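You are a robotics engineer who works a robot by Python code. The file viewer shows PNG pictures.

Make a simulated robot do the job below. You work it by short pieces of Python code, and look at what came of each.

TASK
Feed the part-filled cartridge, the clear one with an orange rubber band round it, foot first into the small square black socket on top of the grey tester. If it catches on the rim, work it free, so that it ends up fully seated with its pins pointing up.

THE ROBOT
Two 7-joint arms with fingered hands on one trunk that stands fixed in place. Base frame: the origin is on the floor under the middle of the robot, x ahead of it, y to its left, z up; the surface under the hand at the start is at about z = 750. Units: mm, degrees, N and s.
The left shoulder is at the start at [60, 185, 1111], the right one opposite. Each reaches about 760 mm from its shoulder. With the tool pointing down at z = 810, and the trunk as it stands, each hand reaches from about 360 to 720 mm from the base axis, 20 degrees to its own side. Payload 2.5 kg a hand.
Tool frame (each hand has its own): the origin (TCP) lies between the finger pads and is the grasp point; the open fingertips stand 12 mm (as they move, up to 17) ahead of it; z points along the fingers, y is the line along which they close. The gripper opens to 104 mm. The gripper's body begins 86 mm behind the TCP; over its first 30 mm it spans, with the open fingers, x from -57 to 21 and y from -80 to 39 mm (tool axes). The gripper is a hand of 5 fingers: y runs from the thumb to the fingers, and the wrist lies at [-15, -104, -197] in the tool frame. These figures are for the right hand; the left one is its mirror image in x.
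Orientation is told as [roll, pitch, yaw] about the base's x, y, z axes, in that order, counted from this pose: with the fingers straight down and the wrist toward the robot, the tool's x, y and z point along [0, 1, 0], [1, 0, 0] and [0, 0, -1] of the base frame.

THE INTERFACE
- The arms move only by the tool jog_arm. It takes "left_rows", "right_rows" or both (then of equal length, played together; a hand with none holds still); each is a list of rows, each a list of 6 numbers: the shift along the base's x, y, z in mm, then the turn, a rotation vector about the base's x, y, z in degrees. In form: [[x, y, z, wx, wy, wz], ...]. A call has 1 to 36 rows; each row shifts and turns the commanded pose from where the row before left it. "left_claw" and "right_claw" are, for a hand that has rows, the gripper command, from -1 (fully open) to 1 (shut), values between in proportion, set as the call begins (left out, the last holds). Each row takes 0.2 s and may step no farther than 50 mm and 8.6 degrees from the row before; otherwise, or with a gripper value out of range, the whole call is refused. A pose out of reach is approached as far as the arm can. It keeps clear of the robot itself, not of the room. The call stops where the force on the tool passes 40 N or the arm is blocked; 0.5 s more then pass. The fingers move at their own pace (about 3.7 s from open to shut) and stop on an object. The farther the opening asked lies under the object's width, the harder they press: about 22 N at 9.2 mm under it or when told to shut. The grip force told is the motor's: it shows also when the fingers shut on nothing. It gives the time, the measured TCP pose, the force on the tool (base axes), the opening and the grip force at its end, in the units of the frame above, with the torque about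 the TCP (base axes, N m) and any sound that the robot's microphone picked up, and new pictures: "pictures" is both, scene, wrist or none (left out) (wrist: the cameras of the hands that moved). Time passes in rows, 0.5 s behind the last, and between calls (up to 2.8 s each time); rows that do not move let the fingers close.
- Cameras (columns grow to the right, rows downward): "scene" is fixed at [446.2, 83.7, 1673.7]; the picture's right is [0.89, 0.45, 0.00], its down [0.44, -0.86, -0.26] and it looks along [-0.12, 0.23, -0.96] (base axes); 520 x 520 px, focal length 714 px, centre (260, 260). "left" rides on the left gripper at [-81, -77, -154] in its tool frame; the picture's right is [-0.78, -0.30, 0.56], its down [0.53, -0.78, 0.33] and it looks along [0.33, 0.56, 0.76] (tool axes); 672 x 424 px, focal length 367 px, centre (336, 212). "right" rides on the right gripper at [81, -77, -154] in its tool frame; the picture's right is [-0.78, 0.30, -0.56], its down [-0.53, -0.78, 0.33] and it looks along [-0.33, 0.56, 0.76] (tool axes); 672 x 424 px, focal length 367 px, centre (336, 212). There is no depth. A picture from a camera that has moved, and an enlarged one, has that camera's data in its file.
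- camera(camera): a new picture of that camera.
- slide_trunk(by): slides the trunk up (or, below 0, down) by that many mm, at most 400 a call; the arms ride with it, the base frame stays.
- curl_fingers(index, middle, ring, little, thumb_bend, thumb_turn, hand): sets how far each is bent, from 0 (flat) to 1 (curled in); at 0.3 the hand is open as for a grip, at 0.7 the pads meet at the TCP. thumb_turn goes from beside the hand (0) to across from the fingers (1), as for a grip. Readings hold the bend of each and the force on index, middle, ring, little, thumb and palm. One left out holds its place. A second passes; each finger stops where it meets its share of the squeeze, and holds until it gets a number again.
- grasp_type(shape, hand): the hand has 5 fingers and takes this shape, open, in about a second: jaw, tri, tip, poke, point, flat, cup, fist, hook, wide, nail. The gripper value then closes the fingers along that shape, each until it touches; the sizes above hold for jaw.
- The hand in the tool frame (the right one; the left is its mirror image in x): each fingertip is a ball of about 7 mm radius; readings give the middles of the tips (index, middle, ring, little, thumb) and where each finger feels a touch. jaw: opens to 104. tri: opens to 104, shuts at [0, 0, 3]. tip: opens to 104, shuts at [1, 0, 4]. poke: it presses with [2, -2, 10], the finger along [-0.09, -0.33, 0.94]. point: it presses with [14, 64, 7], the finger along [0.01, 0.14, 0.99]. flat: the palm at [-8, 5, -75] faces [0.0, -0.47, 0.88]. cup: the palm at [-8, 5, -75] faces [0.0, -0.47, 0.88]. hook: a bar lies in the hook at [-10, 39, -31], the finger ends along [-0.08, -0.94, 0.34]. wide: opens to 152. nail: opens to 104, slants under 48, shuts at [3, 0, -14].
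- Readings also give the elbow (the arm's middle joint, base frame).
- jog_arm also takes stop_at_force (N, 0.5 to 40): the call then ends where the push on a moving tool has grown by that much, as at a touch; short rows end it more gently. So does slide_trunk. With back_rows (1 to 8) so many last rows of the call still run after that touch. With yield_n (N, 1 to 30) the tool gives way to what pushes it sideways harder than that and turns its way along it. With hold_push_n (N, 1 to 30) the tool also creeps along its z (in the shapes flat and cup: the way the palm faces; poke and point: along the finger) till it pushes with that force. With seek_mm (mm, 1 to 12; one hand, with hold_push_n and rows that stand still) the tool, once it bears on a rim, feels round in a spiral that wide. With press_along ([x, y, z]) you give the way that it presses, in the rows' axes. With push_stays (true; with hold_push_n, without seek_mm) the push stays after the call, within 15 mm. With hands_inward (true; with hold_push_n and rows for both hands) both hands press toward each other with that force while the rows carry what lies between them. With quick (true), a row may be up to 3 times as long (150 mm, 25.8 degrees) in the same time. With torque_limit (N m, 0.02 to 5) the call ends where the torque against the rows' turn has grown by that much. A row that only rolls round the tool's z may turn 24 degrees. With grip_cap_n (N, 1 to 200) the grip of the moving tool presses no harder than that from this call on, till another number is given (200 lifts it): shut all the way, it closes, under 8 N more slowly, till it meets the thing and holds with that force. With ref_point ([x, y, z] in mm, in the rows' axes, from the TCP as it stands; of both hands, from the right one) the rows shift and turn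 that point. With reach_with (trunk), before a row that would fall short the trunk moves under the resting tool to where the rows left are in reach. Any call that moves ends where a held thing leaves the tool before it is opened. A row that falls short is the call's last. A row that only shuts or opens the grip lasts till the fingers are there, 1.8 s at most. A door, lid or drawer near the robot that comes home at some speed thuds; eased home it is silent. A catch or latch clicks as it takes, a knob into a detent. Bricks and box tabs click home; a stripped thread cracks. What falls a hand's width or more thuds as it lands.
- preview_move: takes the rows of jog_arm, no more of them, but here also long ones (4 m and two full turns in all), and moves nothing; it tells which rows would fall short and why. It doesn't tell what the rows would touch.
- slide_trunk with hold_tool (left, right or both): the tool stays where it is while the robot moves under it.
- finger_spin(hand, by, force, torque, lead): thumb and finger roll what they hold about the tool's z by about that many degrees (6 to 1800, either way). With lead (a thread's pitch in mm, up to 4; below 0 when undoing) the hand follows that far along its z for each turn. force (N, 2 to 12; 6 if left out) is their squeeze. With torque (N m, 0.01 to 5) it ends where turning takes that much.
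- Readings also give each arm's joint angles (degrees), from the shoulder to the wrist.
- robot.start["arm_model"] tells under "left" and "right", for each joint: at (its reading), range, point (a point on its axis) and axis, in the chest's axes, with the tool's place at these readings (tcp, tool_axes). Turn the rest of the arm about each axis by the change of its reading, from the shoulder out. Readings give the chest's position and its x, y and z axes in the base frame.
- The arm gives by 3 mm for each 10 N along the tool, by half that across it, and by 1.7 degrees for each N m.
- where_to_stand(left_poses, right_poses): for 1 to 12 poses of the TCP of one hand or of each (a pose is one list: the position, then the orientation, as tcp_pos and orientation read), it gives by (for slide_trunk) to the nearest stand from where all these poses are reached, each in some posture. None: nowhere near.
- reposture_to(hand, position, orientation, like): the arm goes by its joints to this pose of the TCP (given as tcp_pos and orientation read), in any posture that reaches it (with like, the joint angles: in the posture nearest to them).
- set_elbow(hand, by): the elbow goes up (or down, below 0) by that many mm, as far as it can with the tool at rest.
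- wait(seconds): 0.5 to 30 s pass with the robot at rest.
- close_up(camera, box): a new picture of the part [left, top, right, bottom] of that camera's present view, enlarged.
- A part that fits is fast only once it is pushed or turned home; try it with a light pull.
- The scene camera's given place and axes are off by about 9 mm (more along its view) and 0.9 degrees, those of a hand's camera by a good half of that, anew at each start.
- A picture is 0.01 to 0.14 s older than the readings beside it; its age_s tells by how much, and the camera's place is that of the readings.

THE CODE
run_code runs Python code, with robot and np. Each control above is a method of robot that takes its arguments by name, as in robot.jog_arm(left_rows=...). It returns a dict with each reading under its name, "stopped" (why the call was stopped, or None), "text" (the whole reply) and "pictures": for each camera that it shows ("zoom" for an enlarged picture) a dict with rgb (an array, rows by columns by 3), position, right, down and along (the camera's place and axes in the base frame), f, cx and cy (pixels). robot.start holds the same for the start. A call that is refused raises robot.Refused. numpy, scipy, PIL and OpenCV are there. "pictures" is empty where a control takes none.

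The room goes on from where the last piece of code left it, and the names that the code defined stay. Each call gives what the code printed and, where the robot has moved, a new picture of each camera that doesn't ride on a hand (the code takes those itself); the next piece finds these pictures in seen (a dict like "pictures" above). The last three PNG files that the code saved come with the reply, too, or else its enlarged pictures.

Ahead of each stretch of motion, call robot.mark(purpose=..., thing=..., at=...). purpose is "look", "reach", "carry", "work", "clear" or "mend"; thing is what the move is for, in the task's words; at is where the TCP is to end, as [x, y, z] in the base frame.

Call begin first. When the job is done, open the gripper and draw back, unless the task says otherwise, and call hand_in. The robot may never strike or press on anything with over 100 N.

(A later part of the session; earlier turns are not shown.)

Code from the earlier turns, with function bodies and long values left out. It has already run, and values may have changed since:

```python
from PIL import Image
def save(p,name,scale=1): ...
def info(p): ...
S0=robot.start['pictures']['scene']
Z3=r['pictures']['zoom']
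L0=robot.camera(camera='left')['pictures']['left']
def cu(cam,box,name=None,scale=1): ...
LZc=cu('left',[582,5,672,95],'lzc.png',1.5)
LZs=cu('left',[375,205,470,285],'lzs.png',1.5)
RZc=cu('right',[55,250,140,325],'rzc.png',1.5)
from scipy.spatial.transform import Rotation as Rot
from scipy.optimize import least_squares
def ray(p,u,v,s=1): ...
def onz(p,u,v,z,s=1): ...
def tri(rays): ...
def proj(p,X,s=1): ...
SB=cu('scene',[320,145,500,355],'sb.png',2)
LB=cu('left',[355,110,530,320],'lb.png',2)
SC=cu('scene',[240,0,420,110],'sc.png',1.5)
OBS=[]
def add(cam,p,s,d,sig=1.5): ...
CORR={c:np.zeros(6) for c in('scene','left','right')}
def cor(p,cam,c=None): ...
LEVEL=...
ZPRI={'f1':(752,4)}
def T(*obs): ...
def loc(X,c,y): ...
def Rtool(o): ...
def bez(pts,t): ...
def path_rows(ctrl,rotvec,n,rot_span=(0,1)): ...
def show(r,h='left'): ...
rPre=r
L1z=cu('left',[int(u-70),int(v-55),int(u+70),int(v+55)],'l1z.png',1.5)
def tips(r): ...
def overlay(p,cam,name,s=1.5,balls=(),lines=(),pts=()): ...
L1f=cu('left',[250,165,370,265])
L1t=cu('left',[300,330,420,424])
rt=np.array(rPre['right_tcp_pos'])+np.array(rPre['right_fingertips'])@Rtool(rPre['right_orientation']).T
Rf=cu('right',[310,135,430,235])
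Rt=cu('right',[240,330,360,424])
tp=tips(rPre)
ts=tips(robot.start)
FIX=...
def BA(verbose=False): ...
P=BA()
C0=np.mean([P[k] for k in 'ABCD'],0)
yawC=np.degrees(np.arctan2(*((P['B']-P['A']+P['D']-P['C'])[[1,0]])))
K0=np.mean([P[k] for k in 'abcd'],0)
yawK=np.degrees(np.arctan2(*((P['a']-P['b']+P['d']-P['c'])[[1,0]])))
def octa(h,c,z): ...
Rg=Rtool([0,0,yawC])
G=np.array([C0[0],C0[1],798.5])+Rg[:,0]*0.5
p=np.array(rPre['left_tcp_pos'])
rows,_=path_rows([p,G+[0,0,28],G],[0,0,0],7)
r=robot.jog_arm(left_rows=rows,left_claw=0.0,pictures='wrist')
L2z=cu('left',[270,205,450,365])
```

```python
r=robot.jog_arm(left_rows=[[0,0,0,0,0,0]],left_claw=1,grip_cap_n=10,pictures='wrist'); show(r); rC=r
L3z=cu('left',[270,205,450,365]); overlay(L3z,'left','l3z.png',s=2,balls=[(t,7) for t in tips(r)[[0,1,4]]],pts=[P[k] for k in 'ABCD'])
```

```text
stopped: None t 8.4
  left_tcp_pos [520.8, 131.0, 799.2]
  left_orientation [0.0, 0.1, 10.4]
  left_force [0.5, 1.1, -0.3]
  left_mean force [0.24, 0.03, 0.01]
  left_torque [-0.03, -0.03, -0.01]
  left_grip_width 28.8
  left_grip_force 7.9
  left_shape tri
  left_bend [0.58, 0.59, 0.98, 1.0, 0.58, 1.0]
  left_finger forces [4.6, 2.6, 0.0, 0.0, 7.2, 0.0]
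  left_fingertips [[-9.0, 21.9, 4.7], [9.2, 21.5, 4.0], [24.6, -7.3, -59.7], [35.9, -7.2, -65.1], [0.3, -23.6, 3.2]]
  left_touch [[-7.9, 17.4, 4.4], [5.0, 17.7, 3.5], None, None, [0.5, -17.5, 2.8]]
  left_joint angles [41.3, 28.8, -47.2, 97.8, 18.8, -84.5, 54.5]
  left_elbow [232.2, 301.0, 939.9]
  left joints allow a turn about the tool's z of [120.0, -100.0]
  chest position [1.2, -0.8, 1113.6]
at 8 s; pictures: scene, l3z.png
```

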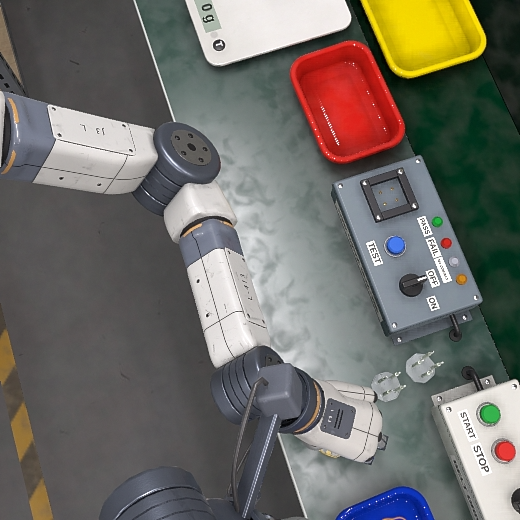

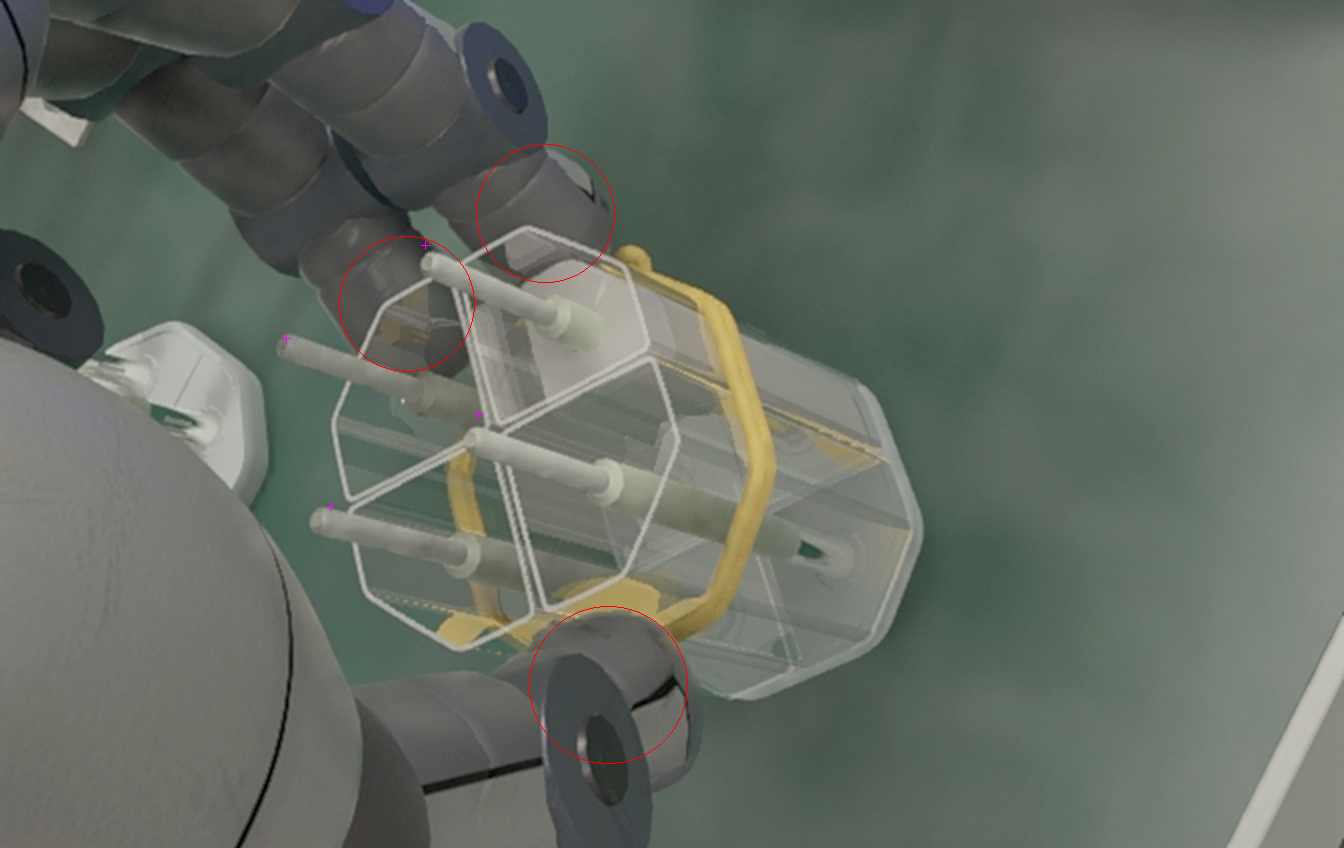

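```python
# cartridge model: origin at the middle of the foot's underside
h=8.22; ZP=72.2; ZT=55.1
CM={'A':(-h,h,ZP),'B':(h,h,ZP),'C':(-h,-h,ZP),'D':(h,-h,ZP),
 'o0':(17.3,8.75,ZT),'o1':(8.75,17.3,ZT),'o2':(-8.75,17.3,ZT),'o3':(-17.3,8.75,ZT),'o4':(-17.3,-8.75,ZT),'o5':(-8.75,-17.3,ZT),'o6':(8.75,-17.3,ZT),'o7':(17.3,-8.75,ZT),
 'm4':(-17.3,0,3),'m6':(0,-17.3,3),'k5':(-8.75,-17.3,3)}
def pnp(p,s,obs,model,x0,cam='left',level=False):
    q=cor(p,cam); ks=list(obs); M=np.array([model[k] for k in ks],float); U=np.array([obs[k] for k in ks],float)
    def res(x):
        r=(proj(q,Rot.from_euler('xyz',x[3:],degrees=True).apply(M)+x[:3],s)-U).ravel()
        return np.r_[r,x[3:5]*100] if level else r
    sol=least_squares(res,x0); return sol.x,np.sqrt(np.mean(sol.fun**2))
o2={'A':(324,526),'B':(281,357),'C':(473,434),'D':(419,265),'o0':(373,316),'o1':(331,434),'o2':(372,599),'o3':(467,649),'o4':(629,560),'o5':(673,421),'o6':(610,257),'o7':(511,226),'m4':(802,652),'m6':(877,434),'k5':(910,505)}
o3={'A':(322,521),'B':(288,349),'C':(477,441),'D':(432,266),'o0':(384,306),'o1':(334,421),'o2':(365,594),'o3':(458,650),'o4':(625,573),'o5':(679,435),'o6':(627,264),'o7':(527,226),'m4':(793,667),'m6':(884,457),'k5':(910,530)}
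print(pnp(L2z,2,o2,CM,[522,129,749.5,0,0,10]))
x3,e=pnp(L3z,2,o3,CM,[522,129,749.5,0,0,10]); print(x3,e)
pC=np.array(rC['left_tcp_pos']); RC=Rtool(rC['left_orientation'])
Rc=Rot.from_euler('xyz',x3[3:],degrees=True)
dR=Rot.from_euler('z',yawK,degrees=True)*Rc.inv(); rv=np.degrees(dR.as_rotvec()); print(rv)
HOV=np.array([K0[0],K0[1],814])+dR.apply(pC-x3[:3]); print(HOV)
rows2,W=path_rows([pC,pC+[0,0,85],[495,165,900],HOV+[0,-10,55],HOV],rv,20,(0.08,0.92)); print(W)
print(robot.preview_move(left_rows=rows2+[[0,0,-22,0,0,0]])['text'])
```

```text
(array([521.64, 131.21, 748.8 ,   0.58,  -0.69,  10.26]), np.float64(2.64841149056349))
[520.14 131.22 749.46   1.64   0.14   6.73] 2.7500659324687406
[-1.45 -0.86 38.22]
[455.46 440.63 863.73]
[[520.8  131.   799.2 ]
 [520.79 131.01 801.54]
 [520.68 131.18 808.49]
 [520.15 132.09 819.83]
 [518.6  135.31 834.95]
 [515.26 143.82 851.9 ]
 [510.09 159.74 867.  ]
 [504.   181.6  878.28]
 [497.66 207.15 886.24]
 [491.38 234.88 891.69]
 [485.33 263.73 895.19]
 [479.61 292.8  897.04]
 [474.31 321.27 897.42]
 [469.53 348.34 896.43]
 [465.34 373.28 894.09]
 [461.8  395.34 890.43]
 [458.98 413.79 885.42]
 [456.97 427.84 879.1 ]
 [455.84 436.59 871.97]
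 [455.48 440.04 865.99]
 [455.46 440.63 863.73]]
every row is in reach
left fingertips at the last pose, as now bent (base frame): [[478.0, 451.0, 837.0], [464.0, 462.0, 836.0], [432.0, 453.0, 900.0], [423.0, 461.0, 905.0], [441.0, 423.0, 838.0]]
at 8 s; pictures: scene
```

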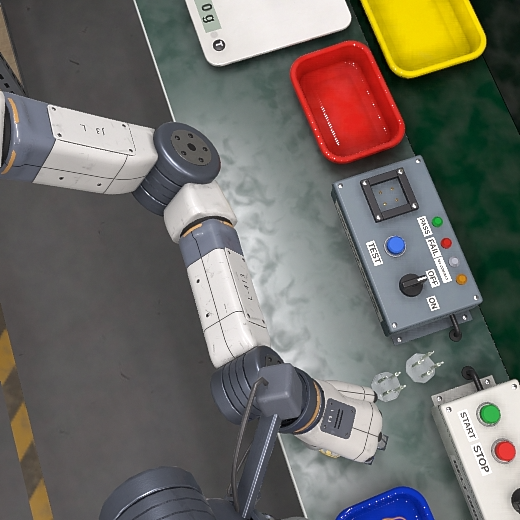

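```python
Rc=Rot.from_euler('xyz',[1.2,0.6,6.8],degrees=True)
dR=Rot.from_euler('z',yawK,degrees=True)*Rc.inv(); rv=np.degrees(dR.as_rotvec())
rows2,W=path_rows([pC,pC+[0,0,85],[495,165,900],HOV+[0,-10,55],HOV],rv,20,(0.08,0.92))
robot.mark(purpose='carry',thing='part-filled cartridge to the square black socket',at=HOV.round(1).tolist())
r=robot.jog_arm(left_rows=rows2,pictures='wrist'); show(r); rH=r
L4=r['pictures']['left']; save(L4,'l4.png',1.5)
L4z=cu('left',[270,205,450,365]); overlay(L4z,'left','l4z.png',s=2,pts=[P[k] for k in ['a','b','c','d','g1','g2','g3','g4']])
L4s=cu('left',[340,245,480,375]); overlay(L4s,'left','l4s.png',s=2)
```

```text
stopped: stopped in row 12 (left hand): the held thing left the tool; the commanded pose is now the measured one t 11.1
  left_tcp_pos [477.0, 309.7, 896.4]
  left_orientation [-0.9, -0.4, 35.1]
  left_force [-0.6, -0.2, -0.2]
  left_torque [0.0, 0.02, -0.03]
  left_grip_width 10.4
  left_grip_force 0.1
  left_shape tri
  left_bend [0.66, 0.67, 0.96, 0.96, 0.66, 1.0]
  left_finger forces [0.0, 0.0, 0.1, 0.0, 0.0, 0.0]
  left_fingertips [[-9.2, 12.0, 3.7], [8.8, 11.8, 3.3], [25.2, -7.2, -56.4], [36.3, -8.8, -62.1], [-0.5, -11.8, 3.1]]
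  left_joint angles [37.9, 52.6, -26.8, 112.1, 31.9, -99.4, 61.8]
  left_elbow [180.5, 392.7, 986.6]
  left joints allow a turn about the tool's z of [150.0, -140.0]
  chest position [1.1, -0.7, 1113.8]
at 11 s; pictures: scene, l4.png, l4z.png, l4s.png
```

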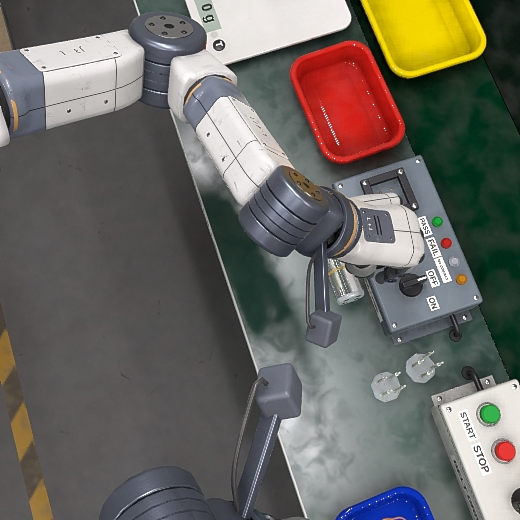

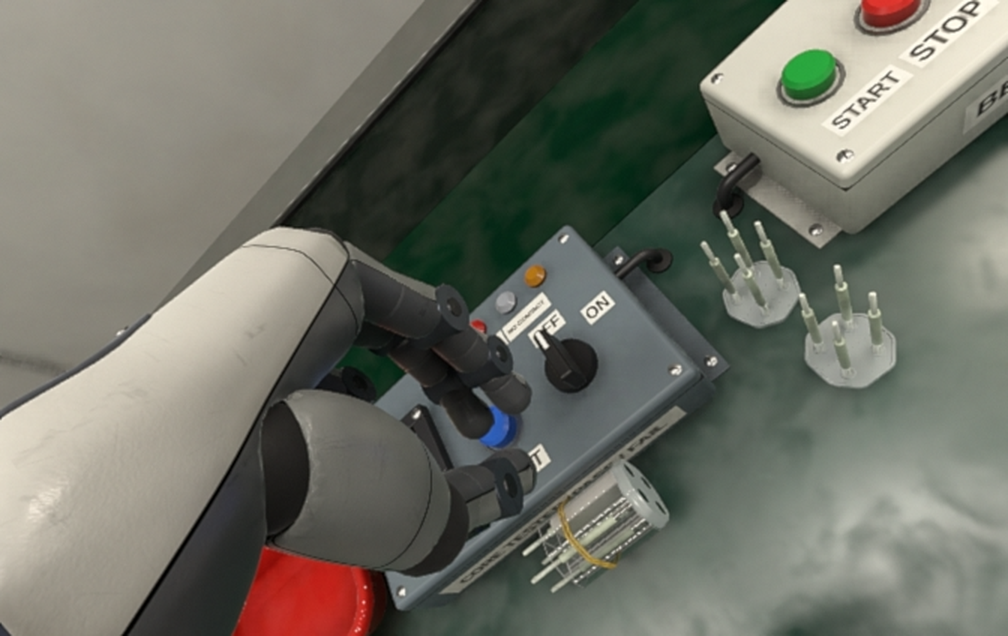

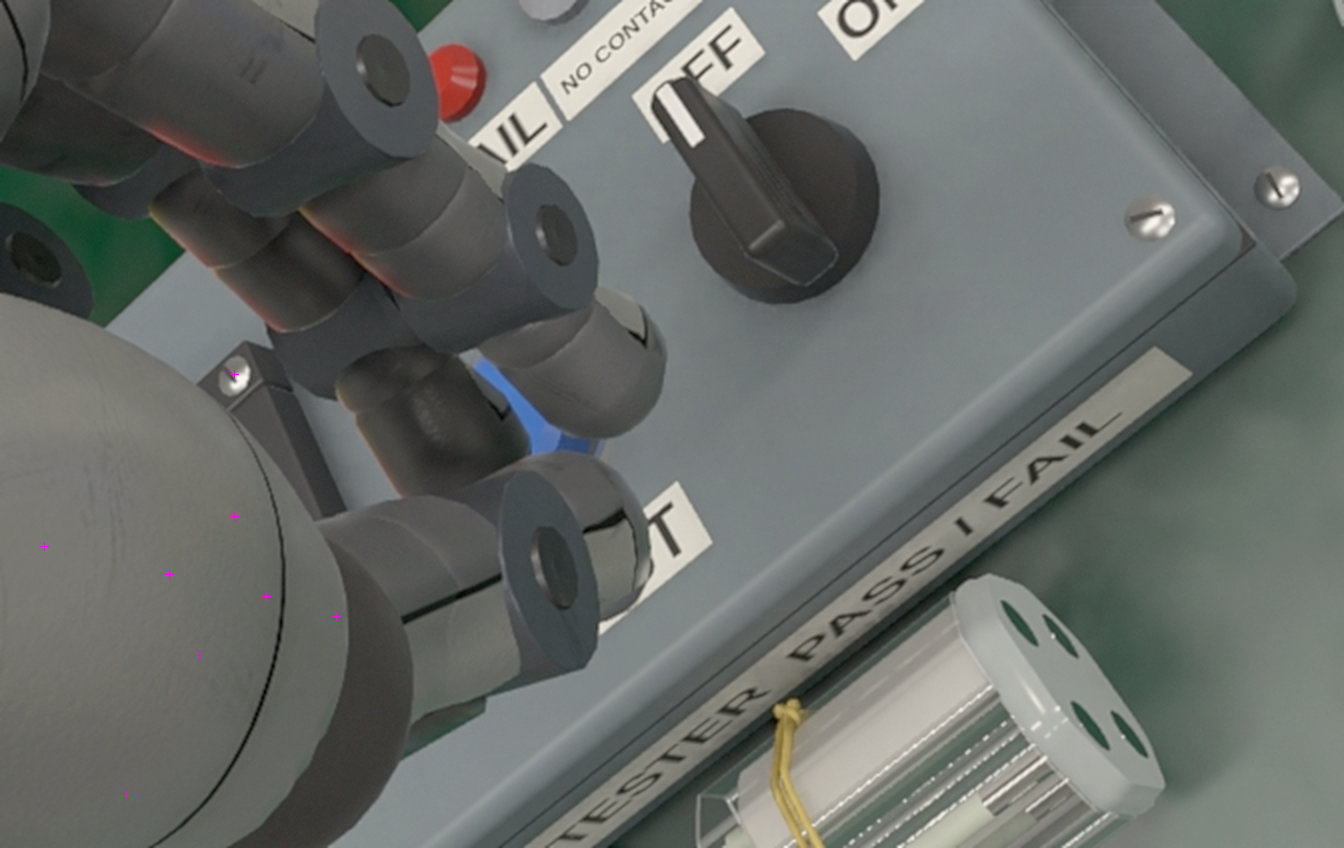

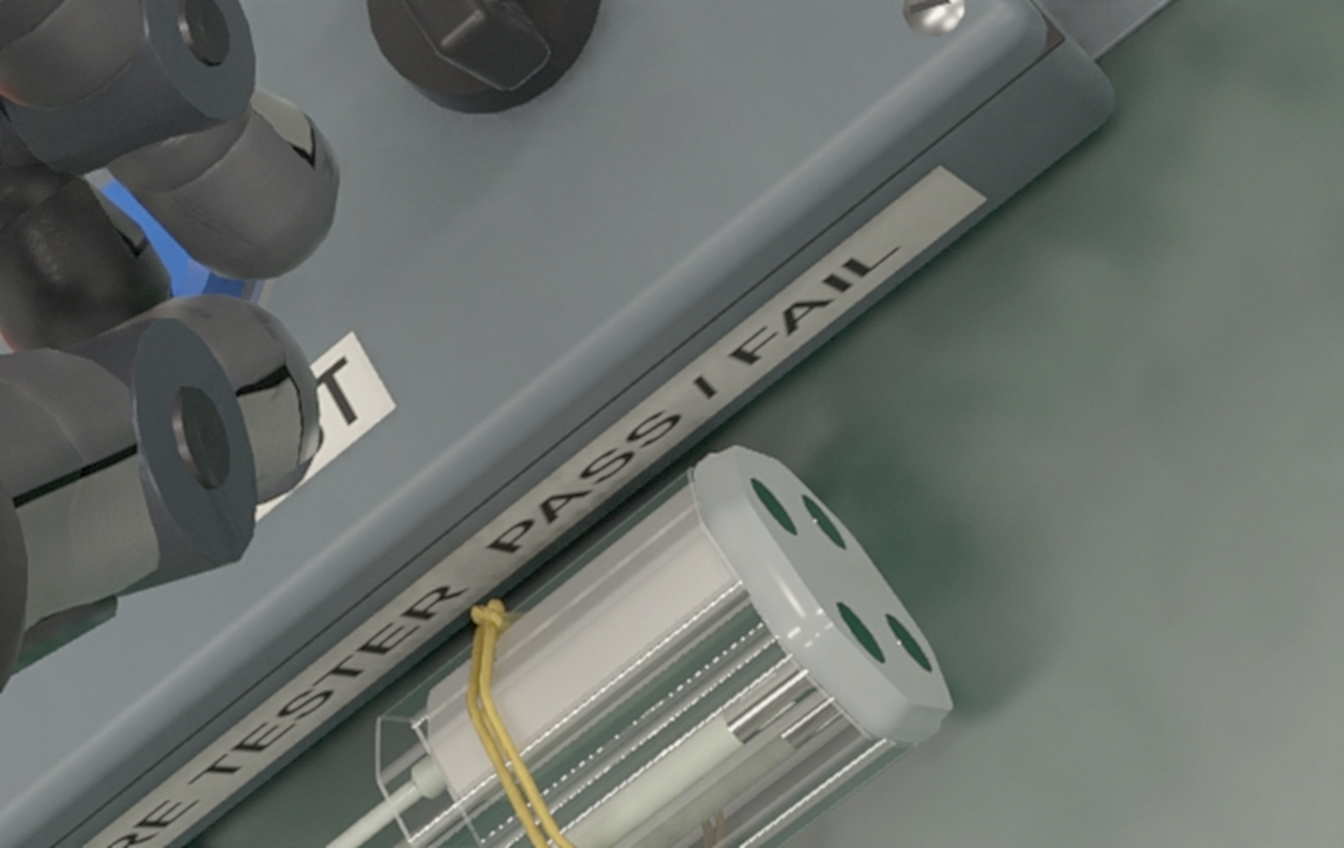

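```python
print(rH['text']); print('----'); print(rC['text'])
L5=cu('left',[335,295,460,405]); overlay(L5,'left','l5.png',s=2)
S5=cu('scene',[305,235,390,320]); overlay(S5,'scene','s5.png',s=2)
R5=robot.camera(camera='right')['pictures']['right']; save(R5,'r5.png',1.5)
```

```text
time: 11.1
left_tcp_pos: [477.0, 309.7, 896.4]
left_orientation: [-0.9, -0.4, 35.1]
left_force: [-0.6, -0.2, -0.2]
left_torque: [0.0, 0.02, -0.03]
left_grip_width: 10.4
left_grip_force: 0.1
left_shape: tri
left_bend: [0.66, 0.67, 0.96, 0.96, 0.66, 1.0]
left_finger forces: [0.0, 0.0, 0.1, 0.0, 0.0, 0.0]
left_fingertips: [[-9.2, 12.0, 3.7], [8.8, 11.8, 3.3], [25.2, -7.2, -56.4], [36.3, -8.8, -62.1], [-0.5, -11.8, 3.1]]
left_joint angles: [37.9, 52.6, -26.8, 112.1, 31.9, -99.4, 61.8]
left_elbow: [180.5, 392.7, 986.6]
right_tcp_pos: [531.4, 28.7, 1068.1]
right_orientation: [0.1, 0.0, 0.1]
right_force: [-0.9, 0.3, -0.3]
right_torque: [-0.01, -0.01, -0.01]
right_grip_width: 103.7
right_grip_force: 0.0
right_shape: jaw
right_bend: [0.3, 0.3, 0.3, 0.3, 0.3, 0.97]
right_finger forces: [0.1, 0.1, 0.1, 0.0, 0.1, 0.0]
right_fingertips: [[5.8, 57.4, 3.0], [-11.4, 59.0, 3.4], [-27.9, 59.4, 0.2], [-43.1, 55.9, -19.4], [0.2, -59.2, 2.4]]
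right_joint angles: [107.5, 10.1, -82.2, 75.6, -109.6, 89.1, -115.8]
right_elbow: [317.8, -210.6, 1194.3]
left joints allow a turn about the tool's z of: [150.0, -140.0]
trunk travel left (down, up): [-507.0, 433.0]
chest position: [1.1, -0.7, 1113.8]
chest axes: [[1.0, -0.0001, 0.0001], [0.0001, 1.0, -0.0001], [-0.0001, 0.0001, 1.0]]
stopped in row 12 (left hand): the held thing left the tool; the commanded pose is now the measured one
----
time: 8.4
left_tcp_pos: [520.8, 131.0, 799.2]
left_orientation: [0.0, 0.1, 10.4]
left_force: [0.5, 1.1, -0.3]
left_mean force: [0.24, 0.03, 0.01]
left_torque: [-0.03, -0.03, -0.01]
left_grip_width: 28.8
left_grip_force: 7.9
left_shape: tri
left_bend: [0.58, 0.59, 0.98, 1.0, 0.58, 1.0]
left_finger forces: [4.6, 2.6, 0.0, 0.0, 7.2, 0.0]
left_fingertips: [[-9.0, 21.9, 4.7], [9.2, 21.5, 4.0], [24.6, -7.3, -59.7], [35.9, -7.2, -65.1], [0.3, -23.6, 3.2]]
left_touch: [[-7.9, 17.4, 4.4], [5.0, 17.7, 3.5], -, -, [0.5, -17.5, 2.8]]
left_joint angles: [41.3, 28.8, -47.2, 97.8, 18.8, -84.5, 54.5]
left_elbow: [232.2, 301.0, 939.9]
right_tcp_pos: [531.4, 28.6, 1068.1]
right_orientation: [0.1, 0.0, 0.1]
right_force: [-0.9, 0.3, -1.3]
right_mean force: [-0.03, 0.18, -0.04]
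right_torque: [-0.01, 0.03, 0.02]
right_grip_width: 103.7
right_grip_force: 0.0
right_shape: jaw
right_bend: [0.3, 0.3, 0.3, 0.3, 0.3, 0.97]
right_finger forces: [0.0, 0.0, 0.0, 0.1, 0.1, 0.1]
right_fingertips: [[5.8, 57.4, 3.0], [-11.4, 59.0, 3.4], [-27.9, 59.4, 0.2], [-43.1, 55.9, -19.4], [0.2, -59.2, 2.4]]
right_joint angles: [107.5, 10.1, -82.2, 75.5, -109.6, 89.1, -115.8]
right_elbow: [317.8, -210.6, 1194.3]
left joints allow a turn about the tool's z of: [120.0, -100.0]
trunk travel left (down, up): [-506.0, 434.0]
chest position: [1.2, -0.8, 1113.6]
chest axes: [[1.0, 0.0, 0.0], [0.0, 1.0, 0.0], [0.0, 0.0, 1.0]]
at 11 s; pictures: l5.png, s5.png, r5.png
```

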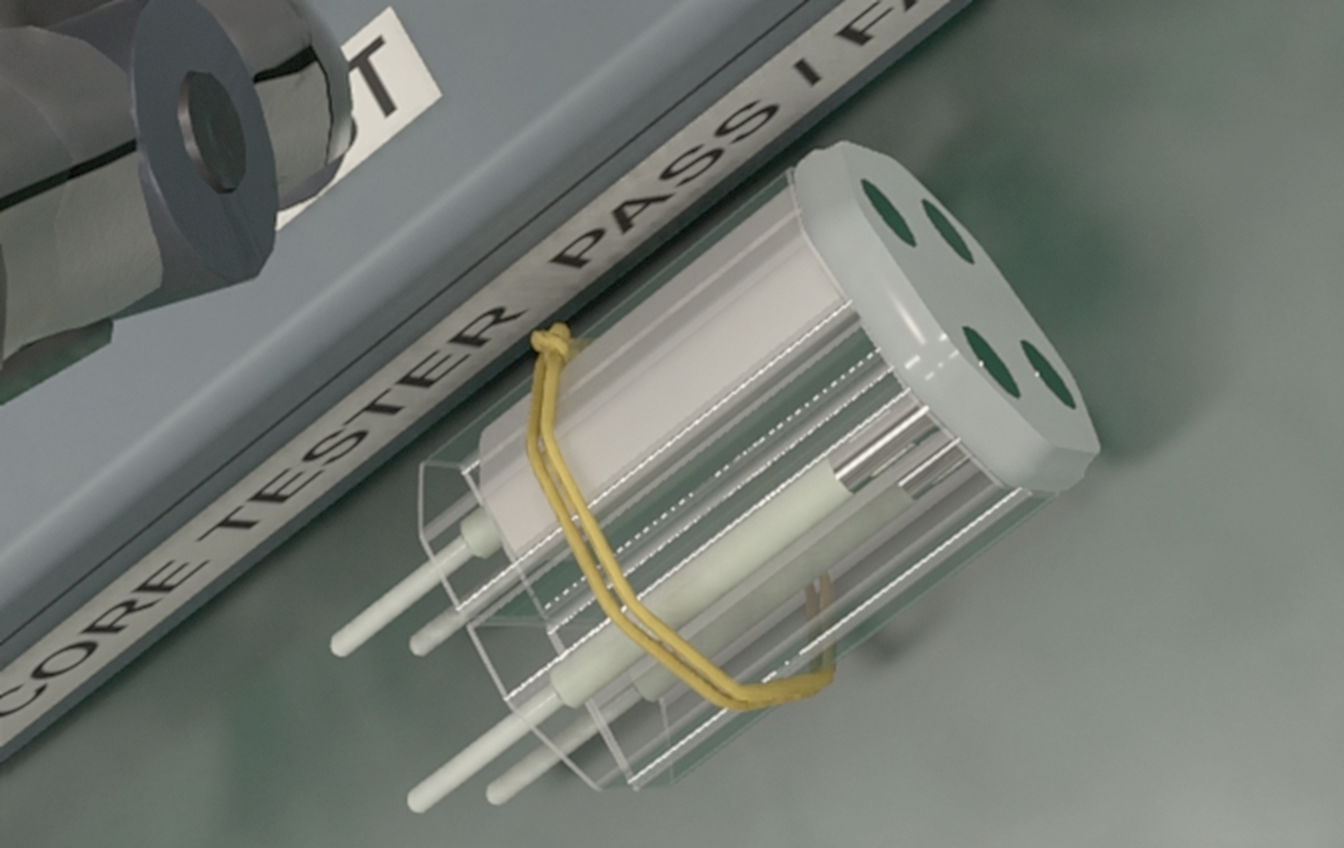

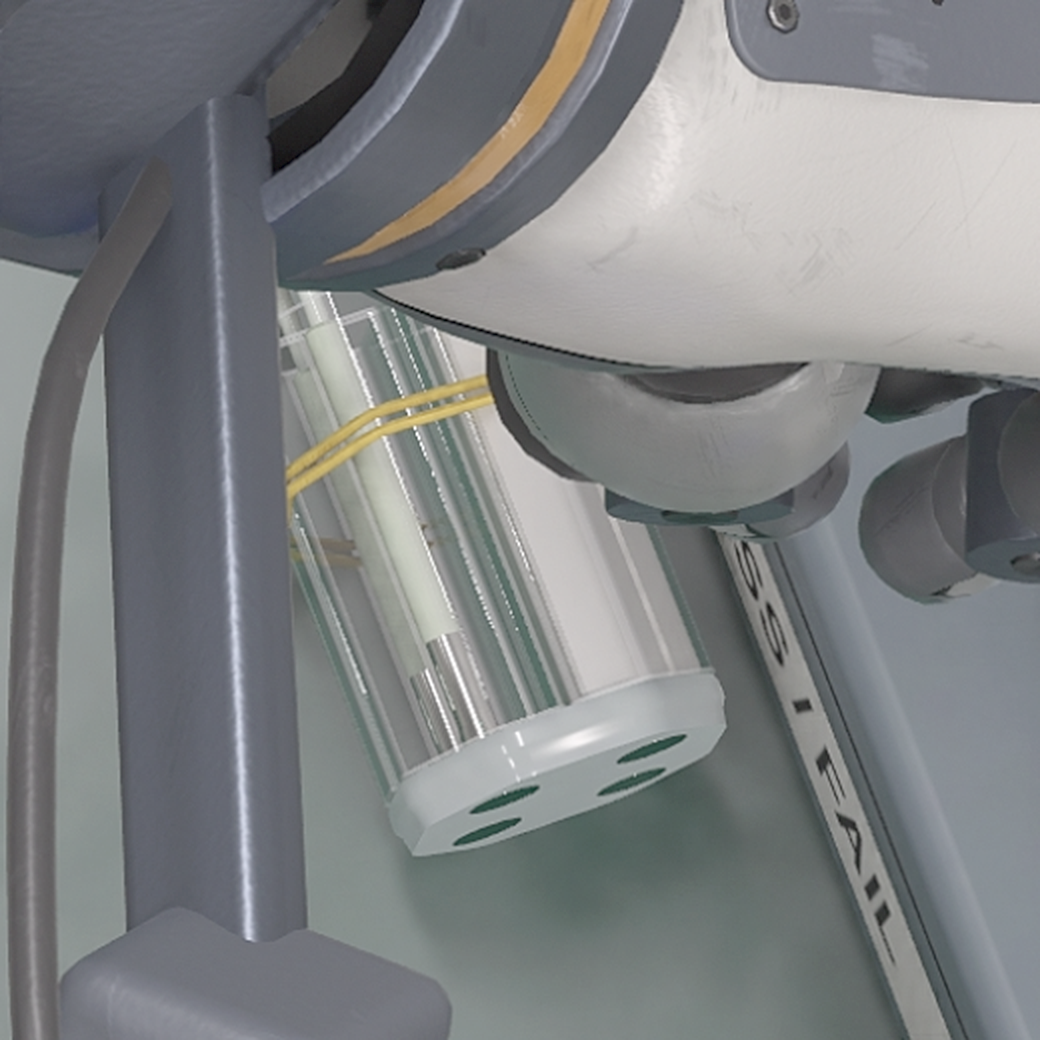

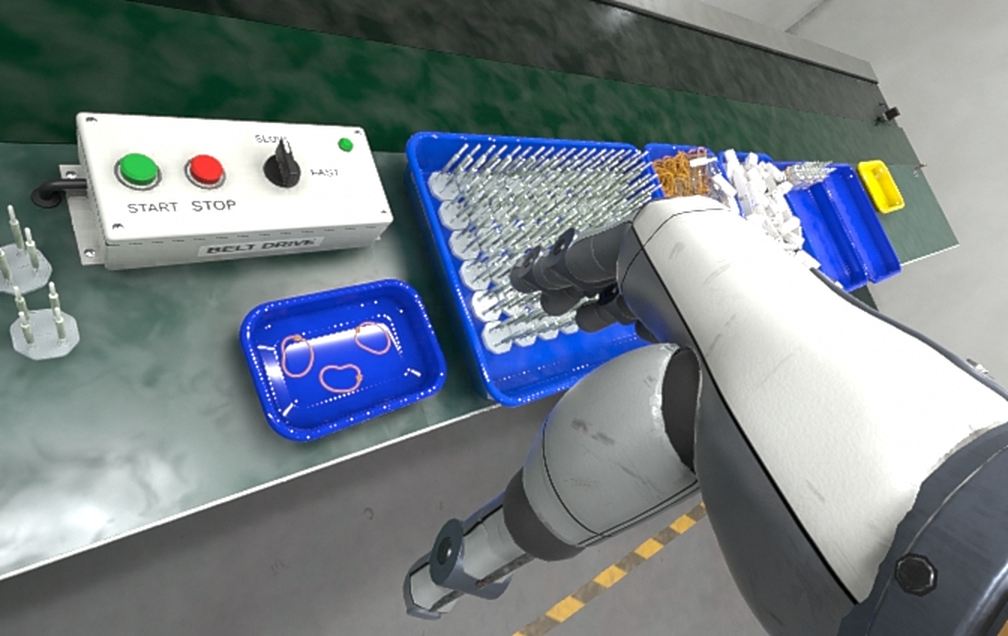

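```python
im=Image.fromarray((255*(L3z['rgb']/255.)**0.55).astype(np.uint8)).crop((130,60,400,380)).resize((1080,1280),Image.LANCZOS); im.save('g.png')
print('holes')
H=[]
for l_,s_ in [((888,212),(652,749)),((947,231),(631,783)),((991,361),(504,799)),((1048,374),(487,831))]:
    x,e=T(('left',L5,*l_,2),('scene',S5,*s_,2)); H.append(x); print(x,e)
CM.update({'hA':(-h,h,0),'hB':(h,h,0),'hC':(-h,-h,0),'hD':(h,-h,0)})
print({k:proj(cor(L4z,'left'),P[k],2) for k in ['t4','a','te3','te4']})
L5b=cu('left',[380,60,620,270]); overlay(L5b,'left','l5b.png',s=2,pts=[P[k] for k in P if k[0] in 'pqbts'])
```

```text
holes
[475.75 305.76 773.86] [0.2 0.2]
[475.7  305.2  758.89] [0.22 0.22]
[464.13 293.94 774.03] [0.17 0.17]
[464.18 294.01 757.25] [0.22 0.22]
{'t4': array([1148.14,  216.6 ]), 'a': array([234.38, 374.47]), 'te3': array([679.04, 479.91]), 'te4': array([711.86, 539.29])}
at 11 s; pictures: g.png, l5b.png
```

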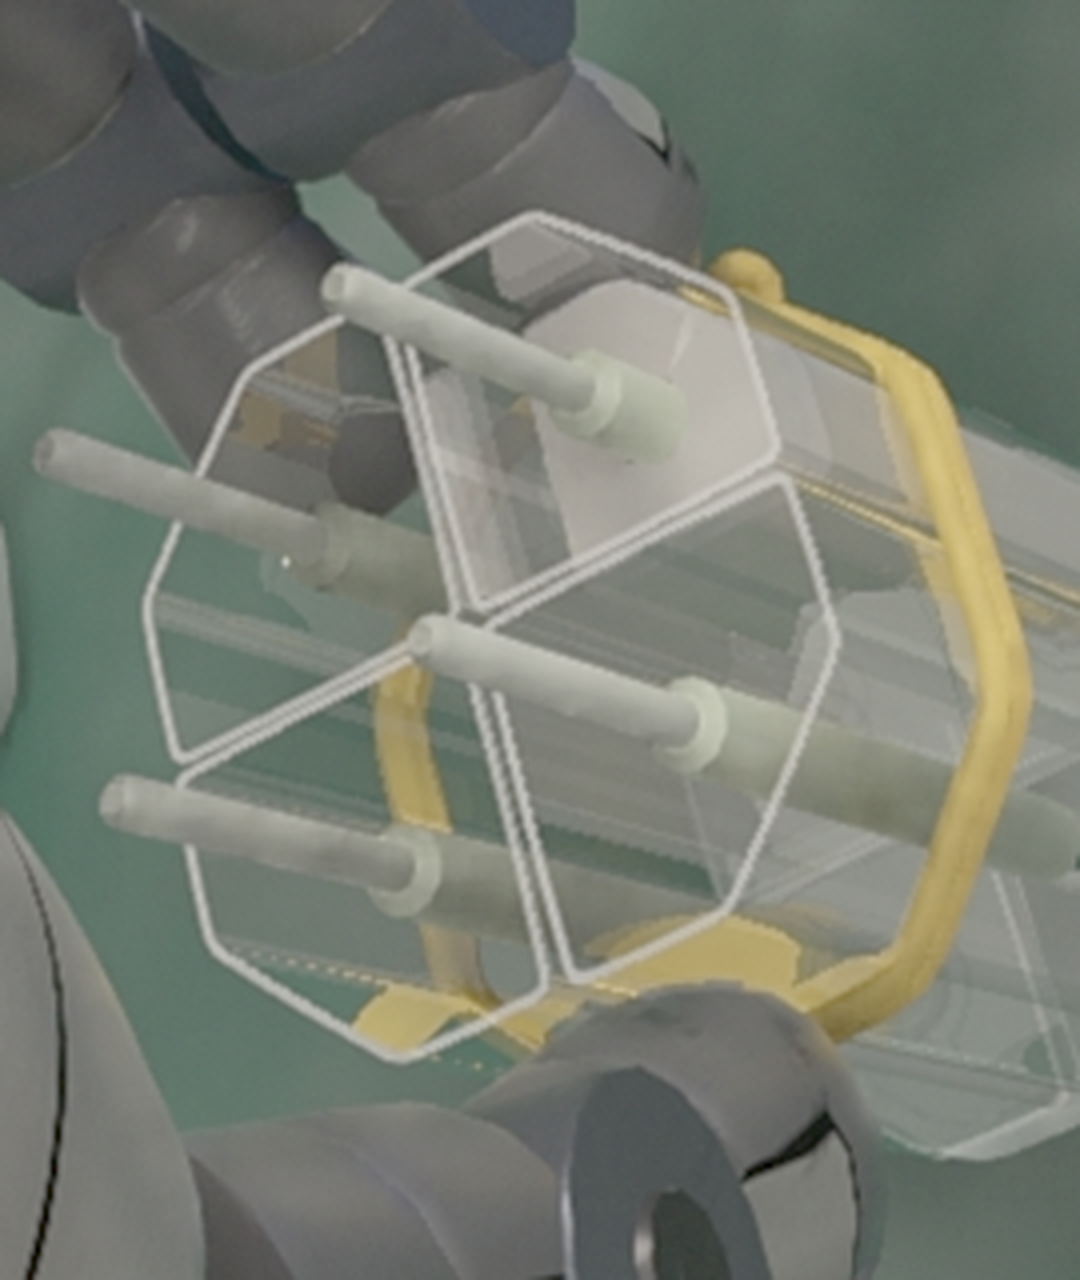

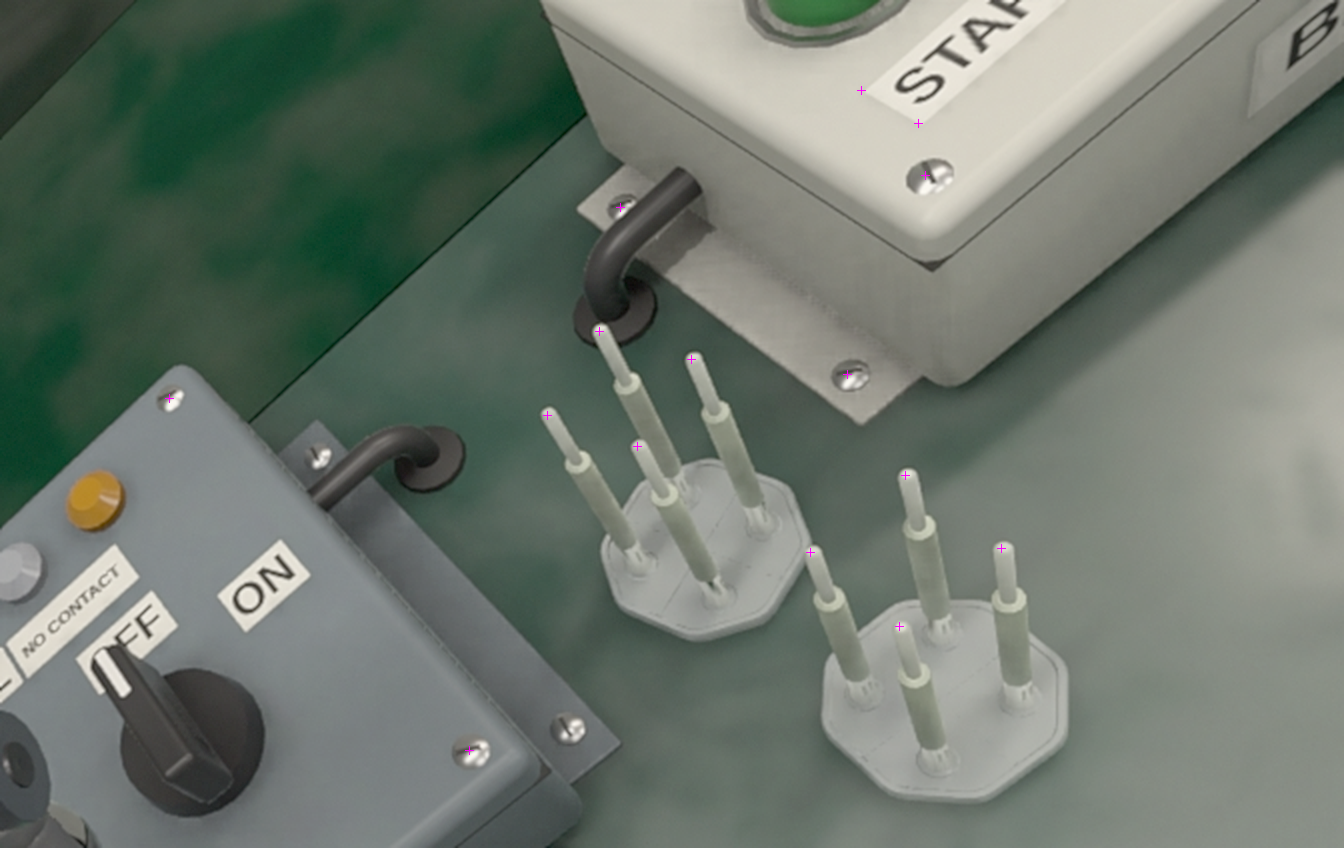

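```python
n_=np.array([np.cos(np.radians(45)),np.sin(np.radians(45)),0]); u_=np.array([-n_[1],n_[0],0]); z_=np.array([0,0,1.])
B=np.array([n_,u_,z_])
def bn(X): return np.array(X)@B.T
def wb(X): return np.array(X)@B
# lying: model x->n, model z->u, model y-> -z
R0l=Rot.from_matrix(np.array([n_,-z_,u_]).T)
def fit(views,t0,R0_):
    def res(x):
        Rm=Rot.from_rotvec(np.radians(x[3:]))*R0_; r=[]
        for c,p,s,obs in views:
            ks=list(obs); r+=list((proj(cor(p,c),Rm.apply(np.array([CM[k] for k in ks],float))+x[:3],s)-np.array([obs[k] for k in ks])).ravel())
        return np.array(r)
    sol=least_squares(res,np.r_[t0,0,0,0]); return sol.x[:3],Rot.from_rotvec(np.radians(sol.x[3:]))*R0_,np.sqrt(np.mean(sol.fun**2))
tL,RL,e=fit([('left',L5,2,{'hD':(888,212),'hB':(947,231),'hC':(991,361),'hA':(1048,374),'D':(342,644),'B':(421,645),'C':(419,800),'A':(497,794)}),
 ('scene',S5,2,{'hD':(652,749),'hB':(631,783),'hC':(504,799),'hA':(487,831)})],[470,300,766],R0l)
print(tL,bn(tL),e); print(B@RL.as_matrix())
print({k:bn(P[k]) for k in ['t1','t2','t3','t4','p1','p2','p3','p4','q1','q2','f1','b1']},bn(K0),bn(C0))
q=cor(L4z,'left')
print('tester bottom edge',[bn(onz(q,*uv,749.5,2)) for uv in [(1285,315),(1100,462),(620,840)]])
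print('flange corner',bn(onz(q,1343,207,750.5,2)))
q=cor(LZs,'left'); print('top edge',[bn(onz(q,*uv,792,1.5)) for uv in [(106,462),(255,5)]])
q=cor(S0,'scene'); print('bench edge',[bn(onz(q,*uv,749.5)) for uv in [(133,0),(200,200),(257,368),(305,512)]])
print('red tray',[bn(onz(q,*uv,790)) for uv in [(291,70),(325,155),(340,163),(400,142)]])
print('blue tray',[bn(onz(q,*uv,780)) for uv in [(337,517),(405,488)]])
print('TEST',bn(T(('scene',SB,451,493,2),('left',LB,697,348,2))[0]),'knob',bn(T(('scene',SB,580,661,2),('left',LB,701,162,2))[0]))
```

```text
[469.83 298.92 768.66] [ 543.59 -120.86  768.66] 1.9231355591621313
[[ 1.   -0.   -0.02]
 [ 0.02  0.01  1.  ]
 [-0.   -1.    0.01]]
{'t1': array([578.67,  22.09, 793.51]), 't2': array([687.98,  22.03, 793.53]), 't3': array([ 687.81, -172.01,  793.48]), 't4': array([ 578.73, -171.78,  793.47]), 'p1': array([ 540.5 , -229.72,  821.78]), 'p2': array([ 556.94, -229.67,  821.66]), 'p3': array([ 556.93, -246.17,  821.72]), 'p4': array([ 540.46, -246.2 ,  821.75]), 'q1': array([ 588.3 , -224.97,  821.75]), 'q2': array([ 603.72, -219.37,  821.6 ]), 'f1': array([ 598.83, -267.25,  750.58]), 'b1': array([ 598.67, -287.87,  809.39])} [633.12 -11.62 802.65] [ 460.45 -277.85  821.78]
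tester bottom edge [array([ 571.94, -175.14,  749.5 ]), array([ 571.77, -139.18,  749.5 ]), array([571.71, -36.67, 749.5 ])]
flange corner [ 578.99 -192.21  750.5 ]
top edge [array([695.13,  26.57, 792.  ]), array([695.97, -56.11, 792.  ])]
bench edge [array([400.1 , 408.53, 749.5 ]), array([400.38,  78.06, 749.5 ]), array([ 401.46, -162.98,  749.5 ]), array([ 401.29, -347.15,  749.5 ])]
red tray [array([574.01, 203.5 , 790.  ]), array([575.25,  70.39, 790.  ]), array([590.15,  53.32, 790.  ]), array([676.38,  55.95, 790.  ])]
blue tray [array([ 434.16, -361.59,  780.  ]), array([ 521.92, -356.86,  780.  ])]
TEST [615.71 -77.8  803.28] knob [ 625.61 -131.63  818.58]
at 11 s; pictures: none, as the robot has not moved
```

```python
def toolpt(p,r,u,v,s,x):
    o,d=ray(cor(p,'left'),u,v,s); Rm=Rtool(r['left_orientation']); o=(o-np.array(r['left_tcp_pos']))@Rm; d=d@Rm
    return o+d*(x-o[0])/d[0]
for nm,a,b in [('DIP',(563,352),(463,282)),('PIP',(535,285),(426,268)),('thumbIP',(125,123),(540,591))]:
    x,e=T(('scene',SC,*a,1.5),('left',L0,*b,1.5)); print(nm,(x-np.array(robot.start['left_tcp_pos']))@Rtool(robot.start['left_orientation']),e)
for nm,p,r_,s,pp in [('65',L1f,rPre,1.5,[(563,217),(375,78)]),('29',L3z,rC,2,[(508,84)]),('10',L4z,rH,2,[(556,234),(384,68)])]:
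    for x in(-16,-19): print(nm,x,[toolpt(p,r_,*uv,s,x) for uv in pp])
print('thumb IP 29',toolpt(L3z,rC,597,747,2,-10),'ring knuckle',toolpt(L3z,rC,45,288,2,16))
def Rbench(theta,yaw=45): # rolled by theta about the tool's y (horizontal)
    ny=np.array([np.cos(np.radians(yaw)),np.sin(np.radians(yaw)),0])
    return Rot.from_rotvec(np.radians(theta)*ny)*Rot.from_euler('z',yaw,degrees=True)
def Ro(r): return Rot.from_euler('xyz',r['left_orientation'],degrees=True)
def row(p0,R0_,p1,R1_): return np.r_[np.array(p1)-p0,np.degrees((R1_*R0_.inv()).as_rotvec())].tolist()
def chain(poses): return [row(*a,*b) for a,b in zip(poses[:-1],poses[1:])]
cur=(np.array(rH['left_tcp_pos']),Ro(rH))
for th in(-25,-35,-45):
  for yw in(-45,45):
    ps=[cur,(wb([514,-97,815]),Rbench(0)),(wb([514,-97,789]),Rbench(0)),(wb([470,-97,789]),Rbench(0)),(wb([500,-88,770]),Rbench(th)),(wb([500,-88,830]),Rbench(th)),(wb([540,-40,870]),Rbench(th+90,yw)),(wb([633,-12,855]),Rbench(th+90,yw)),(wb([633,-12,826]),Rbench(th+90,yw))]
    try: print(th,yw,robot.preview_move(left_rows=chain(ps))['text'])
    except Exception as ex: print(ex)
```

```text
DIP [-12.7   53.93 -13.34] [0.14 0.14]
PIP [-15.34  44.92 -38.79] [0.56 0.56]
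thumbIP [-10.42 -51.2  -24.08] [0.4 0.4]
65 -16 [array([-16.  ,  45.44,  -8.96]), array([-16.  ,  48.73, -32.22])]
65 -19 [array([-19.  ,  40.29, -15.18]), array([-19.  ,  43.44, -37.44])]
29 -16 [array([-16.  ,  28.81,  -7.83])]
29 -19 [array([-19.  ,  24.29, -14.15])]
10 -16 [array([-16.  ,  12.34,  -8.1 ]), array([-16.  ,  23.41, -29.18])]
10 -19 [array([-19.  ,   8.57, -14.34]), array([-19.  ,  19.16, -34.5 ])]
thumb IP 29 [-10.   -34.89 -20.36] ring knuckle [ 16.    15.13 -40.89]
-25 -45 every row is in reach
left fingertips at the last pose, as now bent (base frame): [[460.0, 434.0, 816.0], [464.0, 440.0, 832.0], [423.0, 416.0, 872.0], [421.0, 417.0, 884.0], [453.0, 446.0, 824.0]]
-25 45 every row is in reach
left fingertips at the last pose, as now bent (base frame): [[460.0, 443.0, 816.0], [454.0, 448.0, 832.0], [478.0, 406.0, 872.0], [478.0, 404.0, 884.0], [449.0, 436.0, 824.0]]
-35 -45 every row is in reach
left fingertips at the last pose, as now bent (base frame): [[458.0, 433.0, 816.0], [465.0, 441.0, 831.0], [429.0, 422.0, 878.0], [428.0, 424.0, 890.0], [452.0, 445.0, 824.0]]
-35 45 every row is in reach
left fingertips at the last pose, as now bent (base frame): [[461.0, 442.0, 816.0], [453.0, 448.0, 831.0], [472.0, 412.0, 878.0], [470.0, 412.0, 890.0], [449.0, 436.0, 824.0]]
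-45 -45 every row is in reach
left fingertips at the last pose, as now bent (base frame): [[457.0, 432.0, 816.0], [466.0, 442.0, 829.0], [436.0, 429.0, 882.0], [437.0, 433.0, 894.0], [452.0, 445.0, 824.0]]
-45 45 every row is in reach
left fingertips at the last pose, as now bent (base frame): [[462.0, 440.0, 816.0], [453.0, 449.0, 829.0], [466.0, 419.0, 882.0], [462.0, 420.0, 894.0], [449.0, 435.0, 824.0]]
at 11 s; pictures: scene
```

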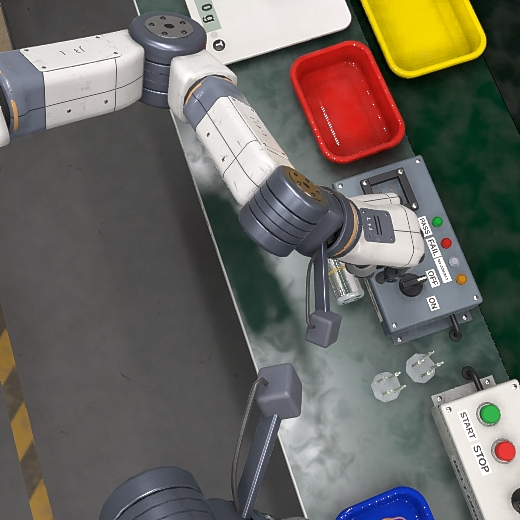

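```python
def move_rows(p0,R0_,ctrl,R1_,n,span=(0,1)):
    return path_rows([p0]+list(ctrl),np.degrees((R1_*R0_.inv()).as_rotvec()),n,span)
D0=wb([507.5,-97,803])
robot.mark(purpose='mend',thing='dropped cartridge: draw it away from the tester',at=wb([507.5,-97,789]).round(1).tolist())
rows,W=move_rows(*cur,[D0+[0,0,55],D0],Rbench(0),14,(0,0.8))
r=robot.jog_arm(left_rows=rows,left_claw=-0.77,pictures='wrist'); show(r); rD=r
print(bn(tips(r)))
def cart_lines(t,Rm):
    Ls=[Rm.apply(octa(17.3,8.75,z))+t for z in(0,ZT)]
    Ls+=[Rm.apply(np.array([CM['h'+k],CM[k]]))+t for k in 'ABCD']
    return Ls
L6=cu('left',[240,160,470,400]); overlay(L6,'left','l6.png',s=2,balls=[(t,7) for t in tips(r)[[0,1,4]]],lines=cart_lines(tL,RL))
```

```text
stopped: None t 14.8
  left_tcp_pos [426.5, 289.5, 802.1]
  left_orientation [0.2, -0.3, 44.9]
  left_force [0.5, 0.6, 0.3]
  left_torque [0.0, -0.02, 0.02]
  left_grip_width 93.2
  left_grip_force 0.0
  left_shape tri
  left_bend [0.35, 0.35, 0.95, 0.96, 0.33, 0.98]
  left_finger forces [0.0, 0.0, 0.1, 0.0, 0.1, 0.0]
  left_fingertips [[-8.9, 52.6, 3.7], [8.9, 52.9, 4.0], [25.3, -6.9, -55.0], [35.9, -9.2, -60.9], [-0.2, -53.5, 3.4]]
  left_joint angles [21.8, 50.4, -31.7, 118.2, 17.8, -99.1, 80.0]
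  left_elbow [144.0, 386.3, 950.2]
  left joints allow a turn about the tool's z of [240.0, -20.0]
  chest position [1.2, -0.8, 1113.8]
[[ 558.89 -105.85  798.64]
 [ 559.22  -88.05  798.41]
 [ 499.14  -71.75  857.15]
 [ 496.83  -61.17  863.08]
 [ 452.81  -96.97  798.42]]
at 15 s; pictures: scene, l6.png
```

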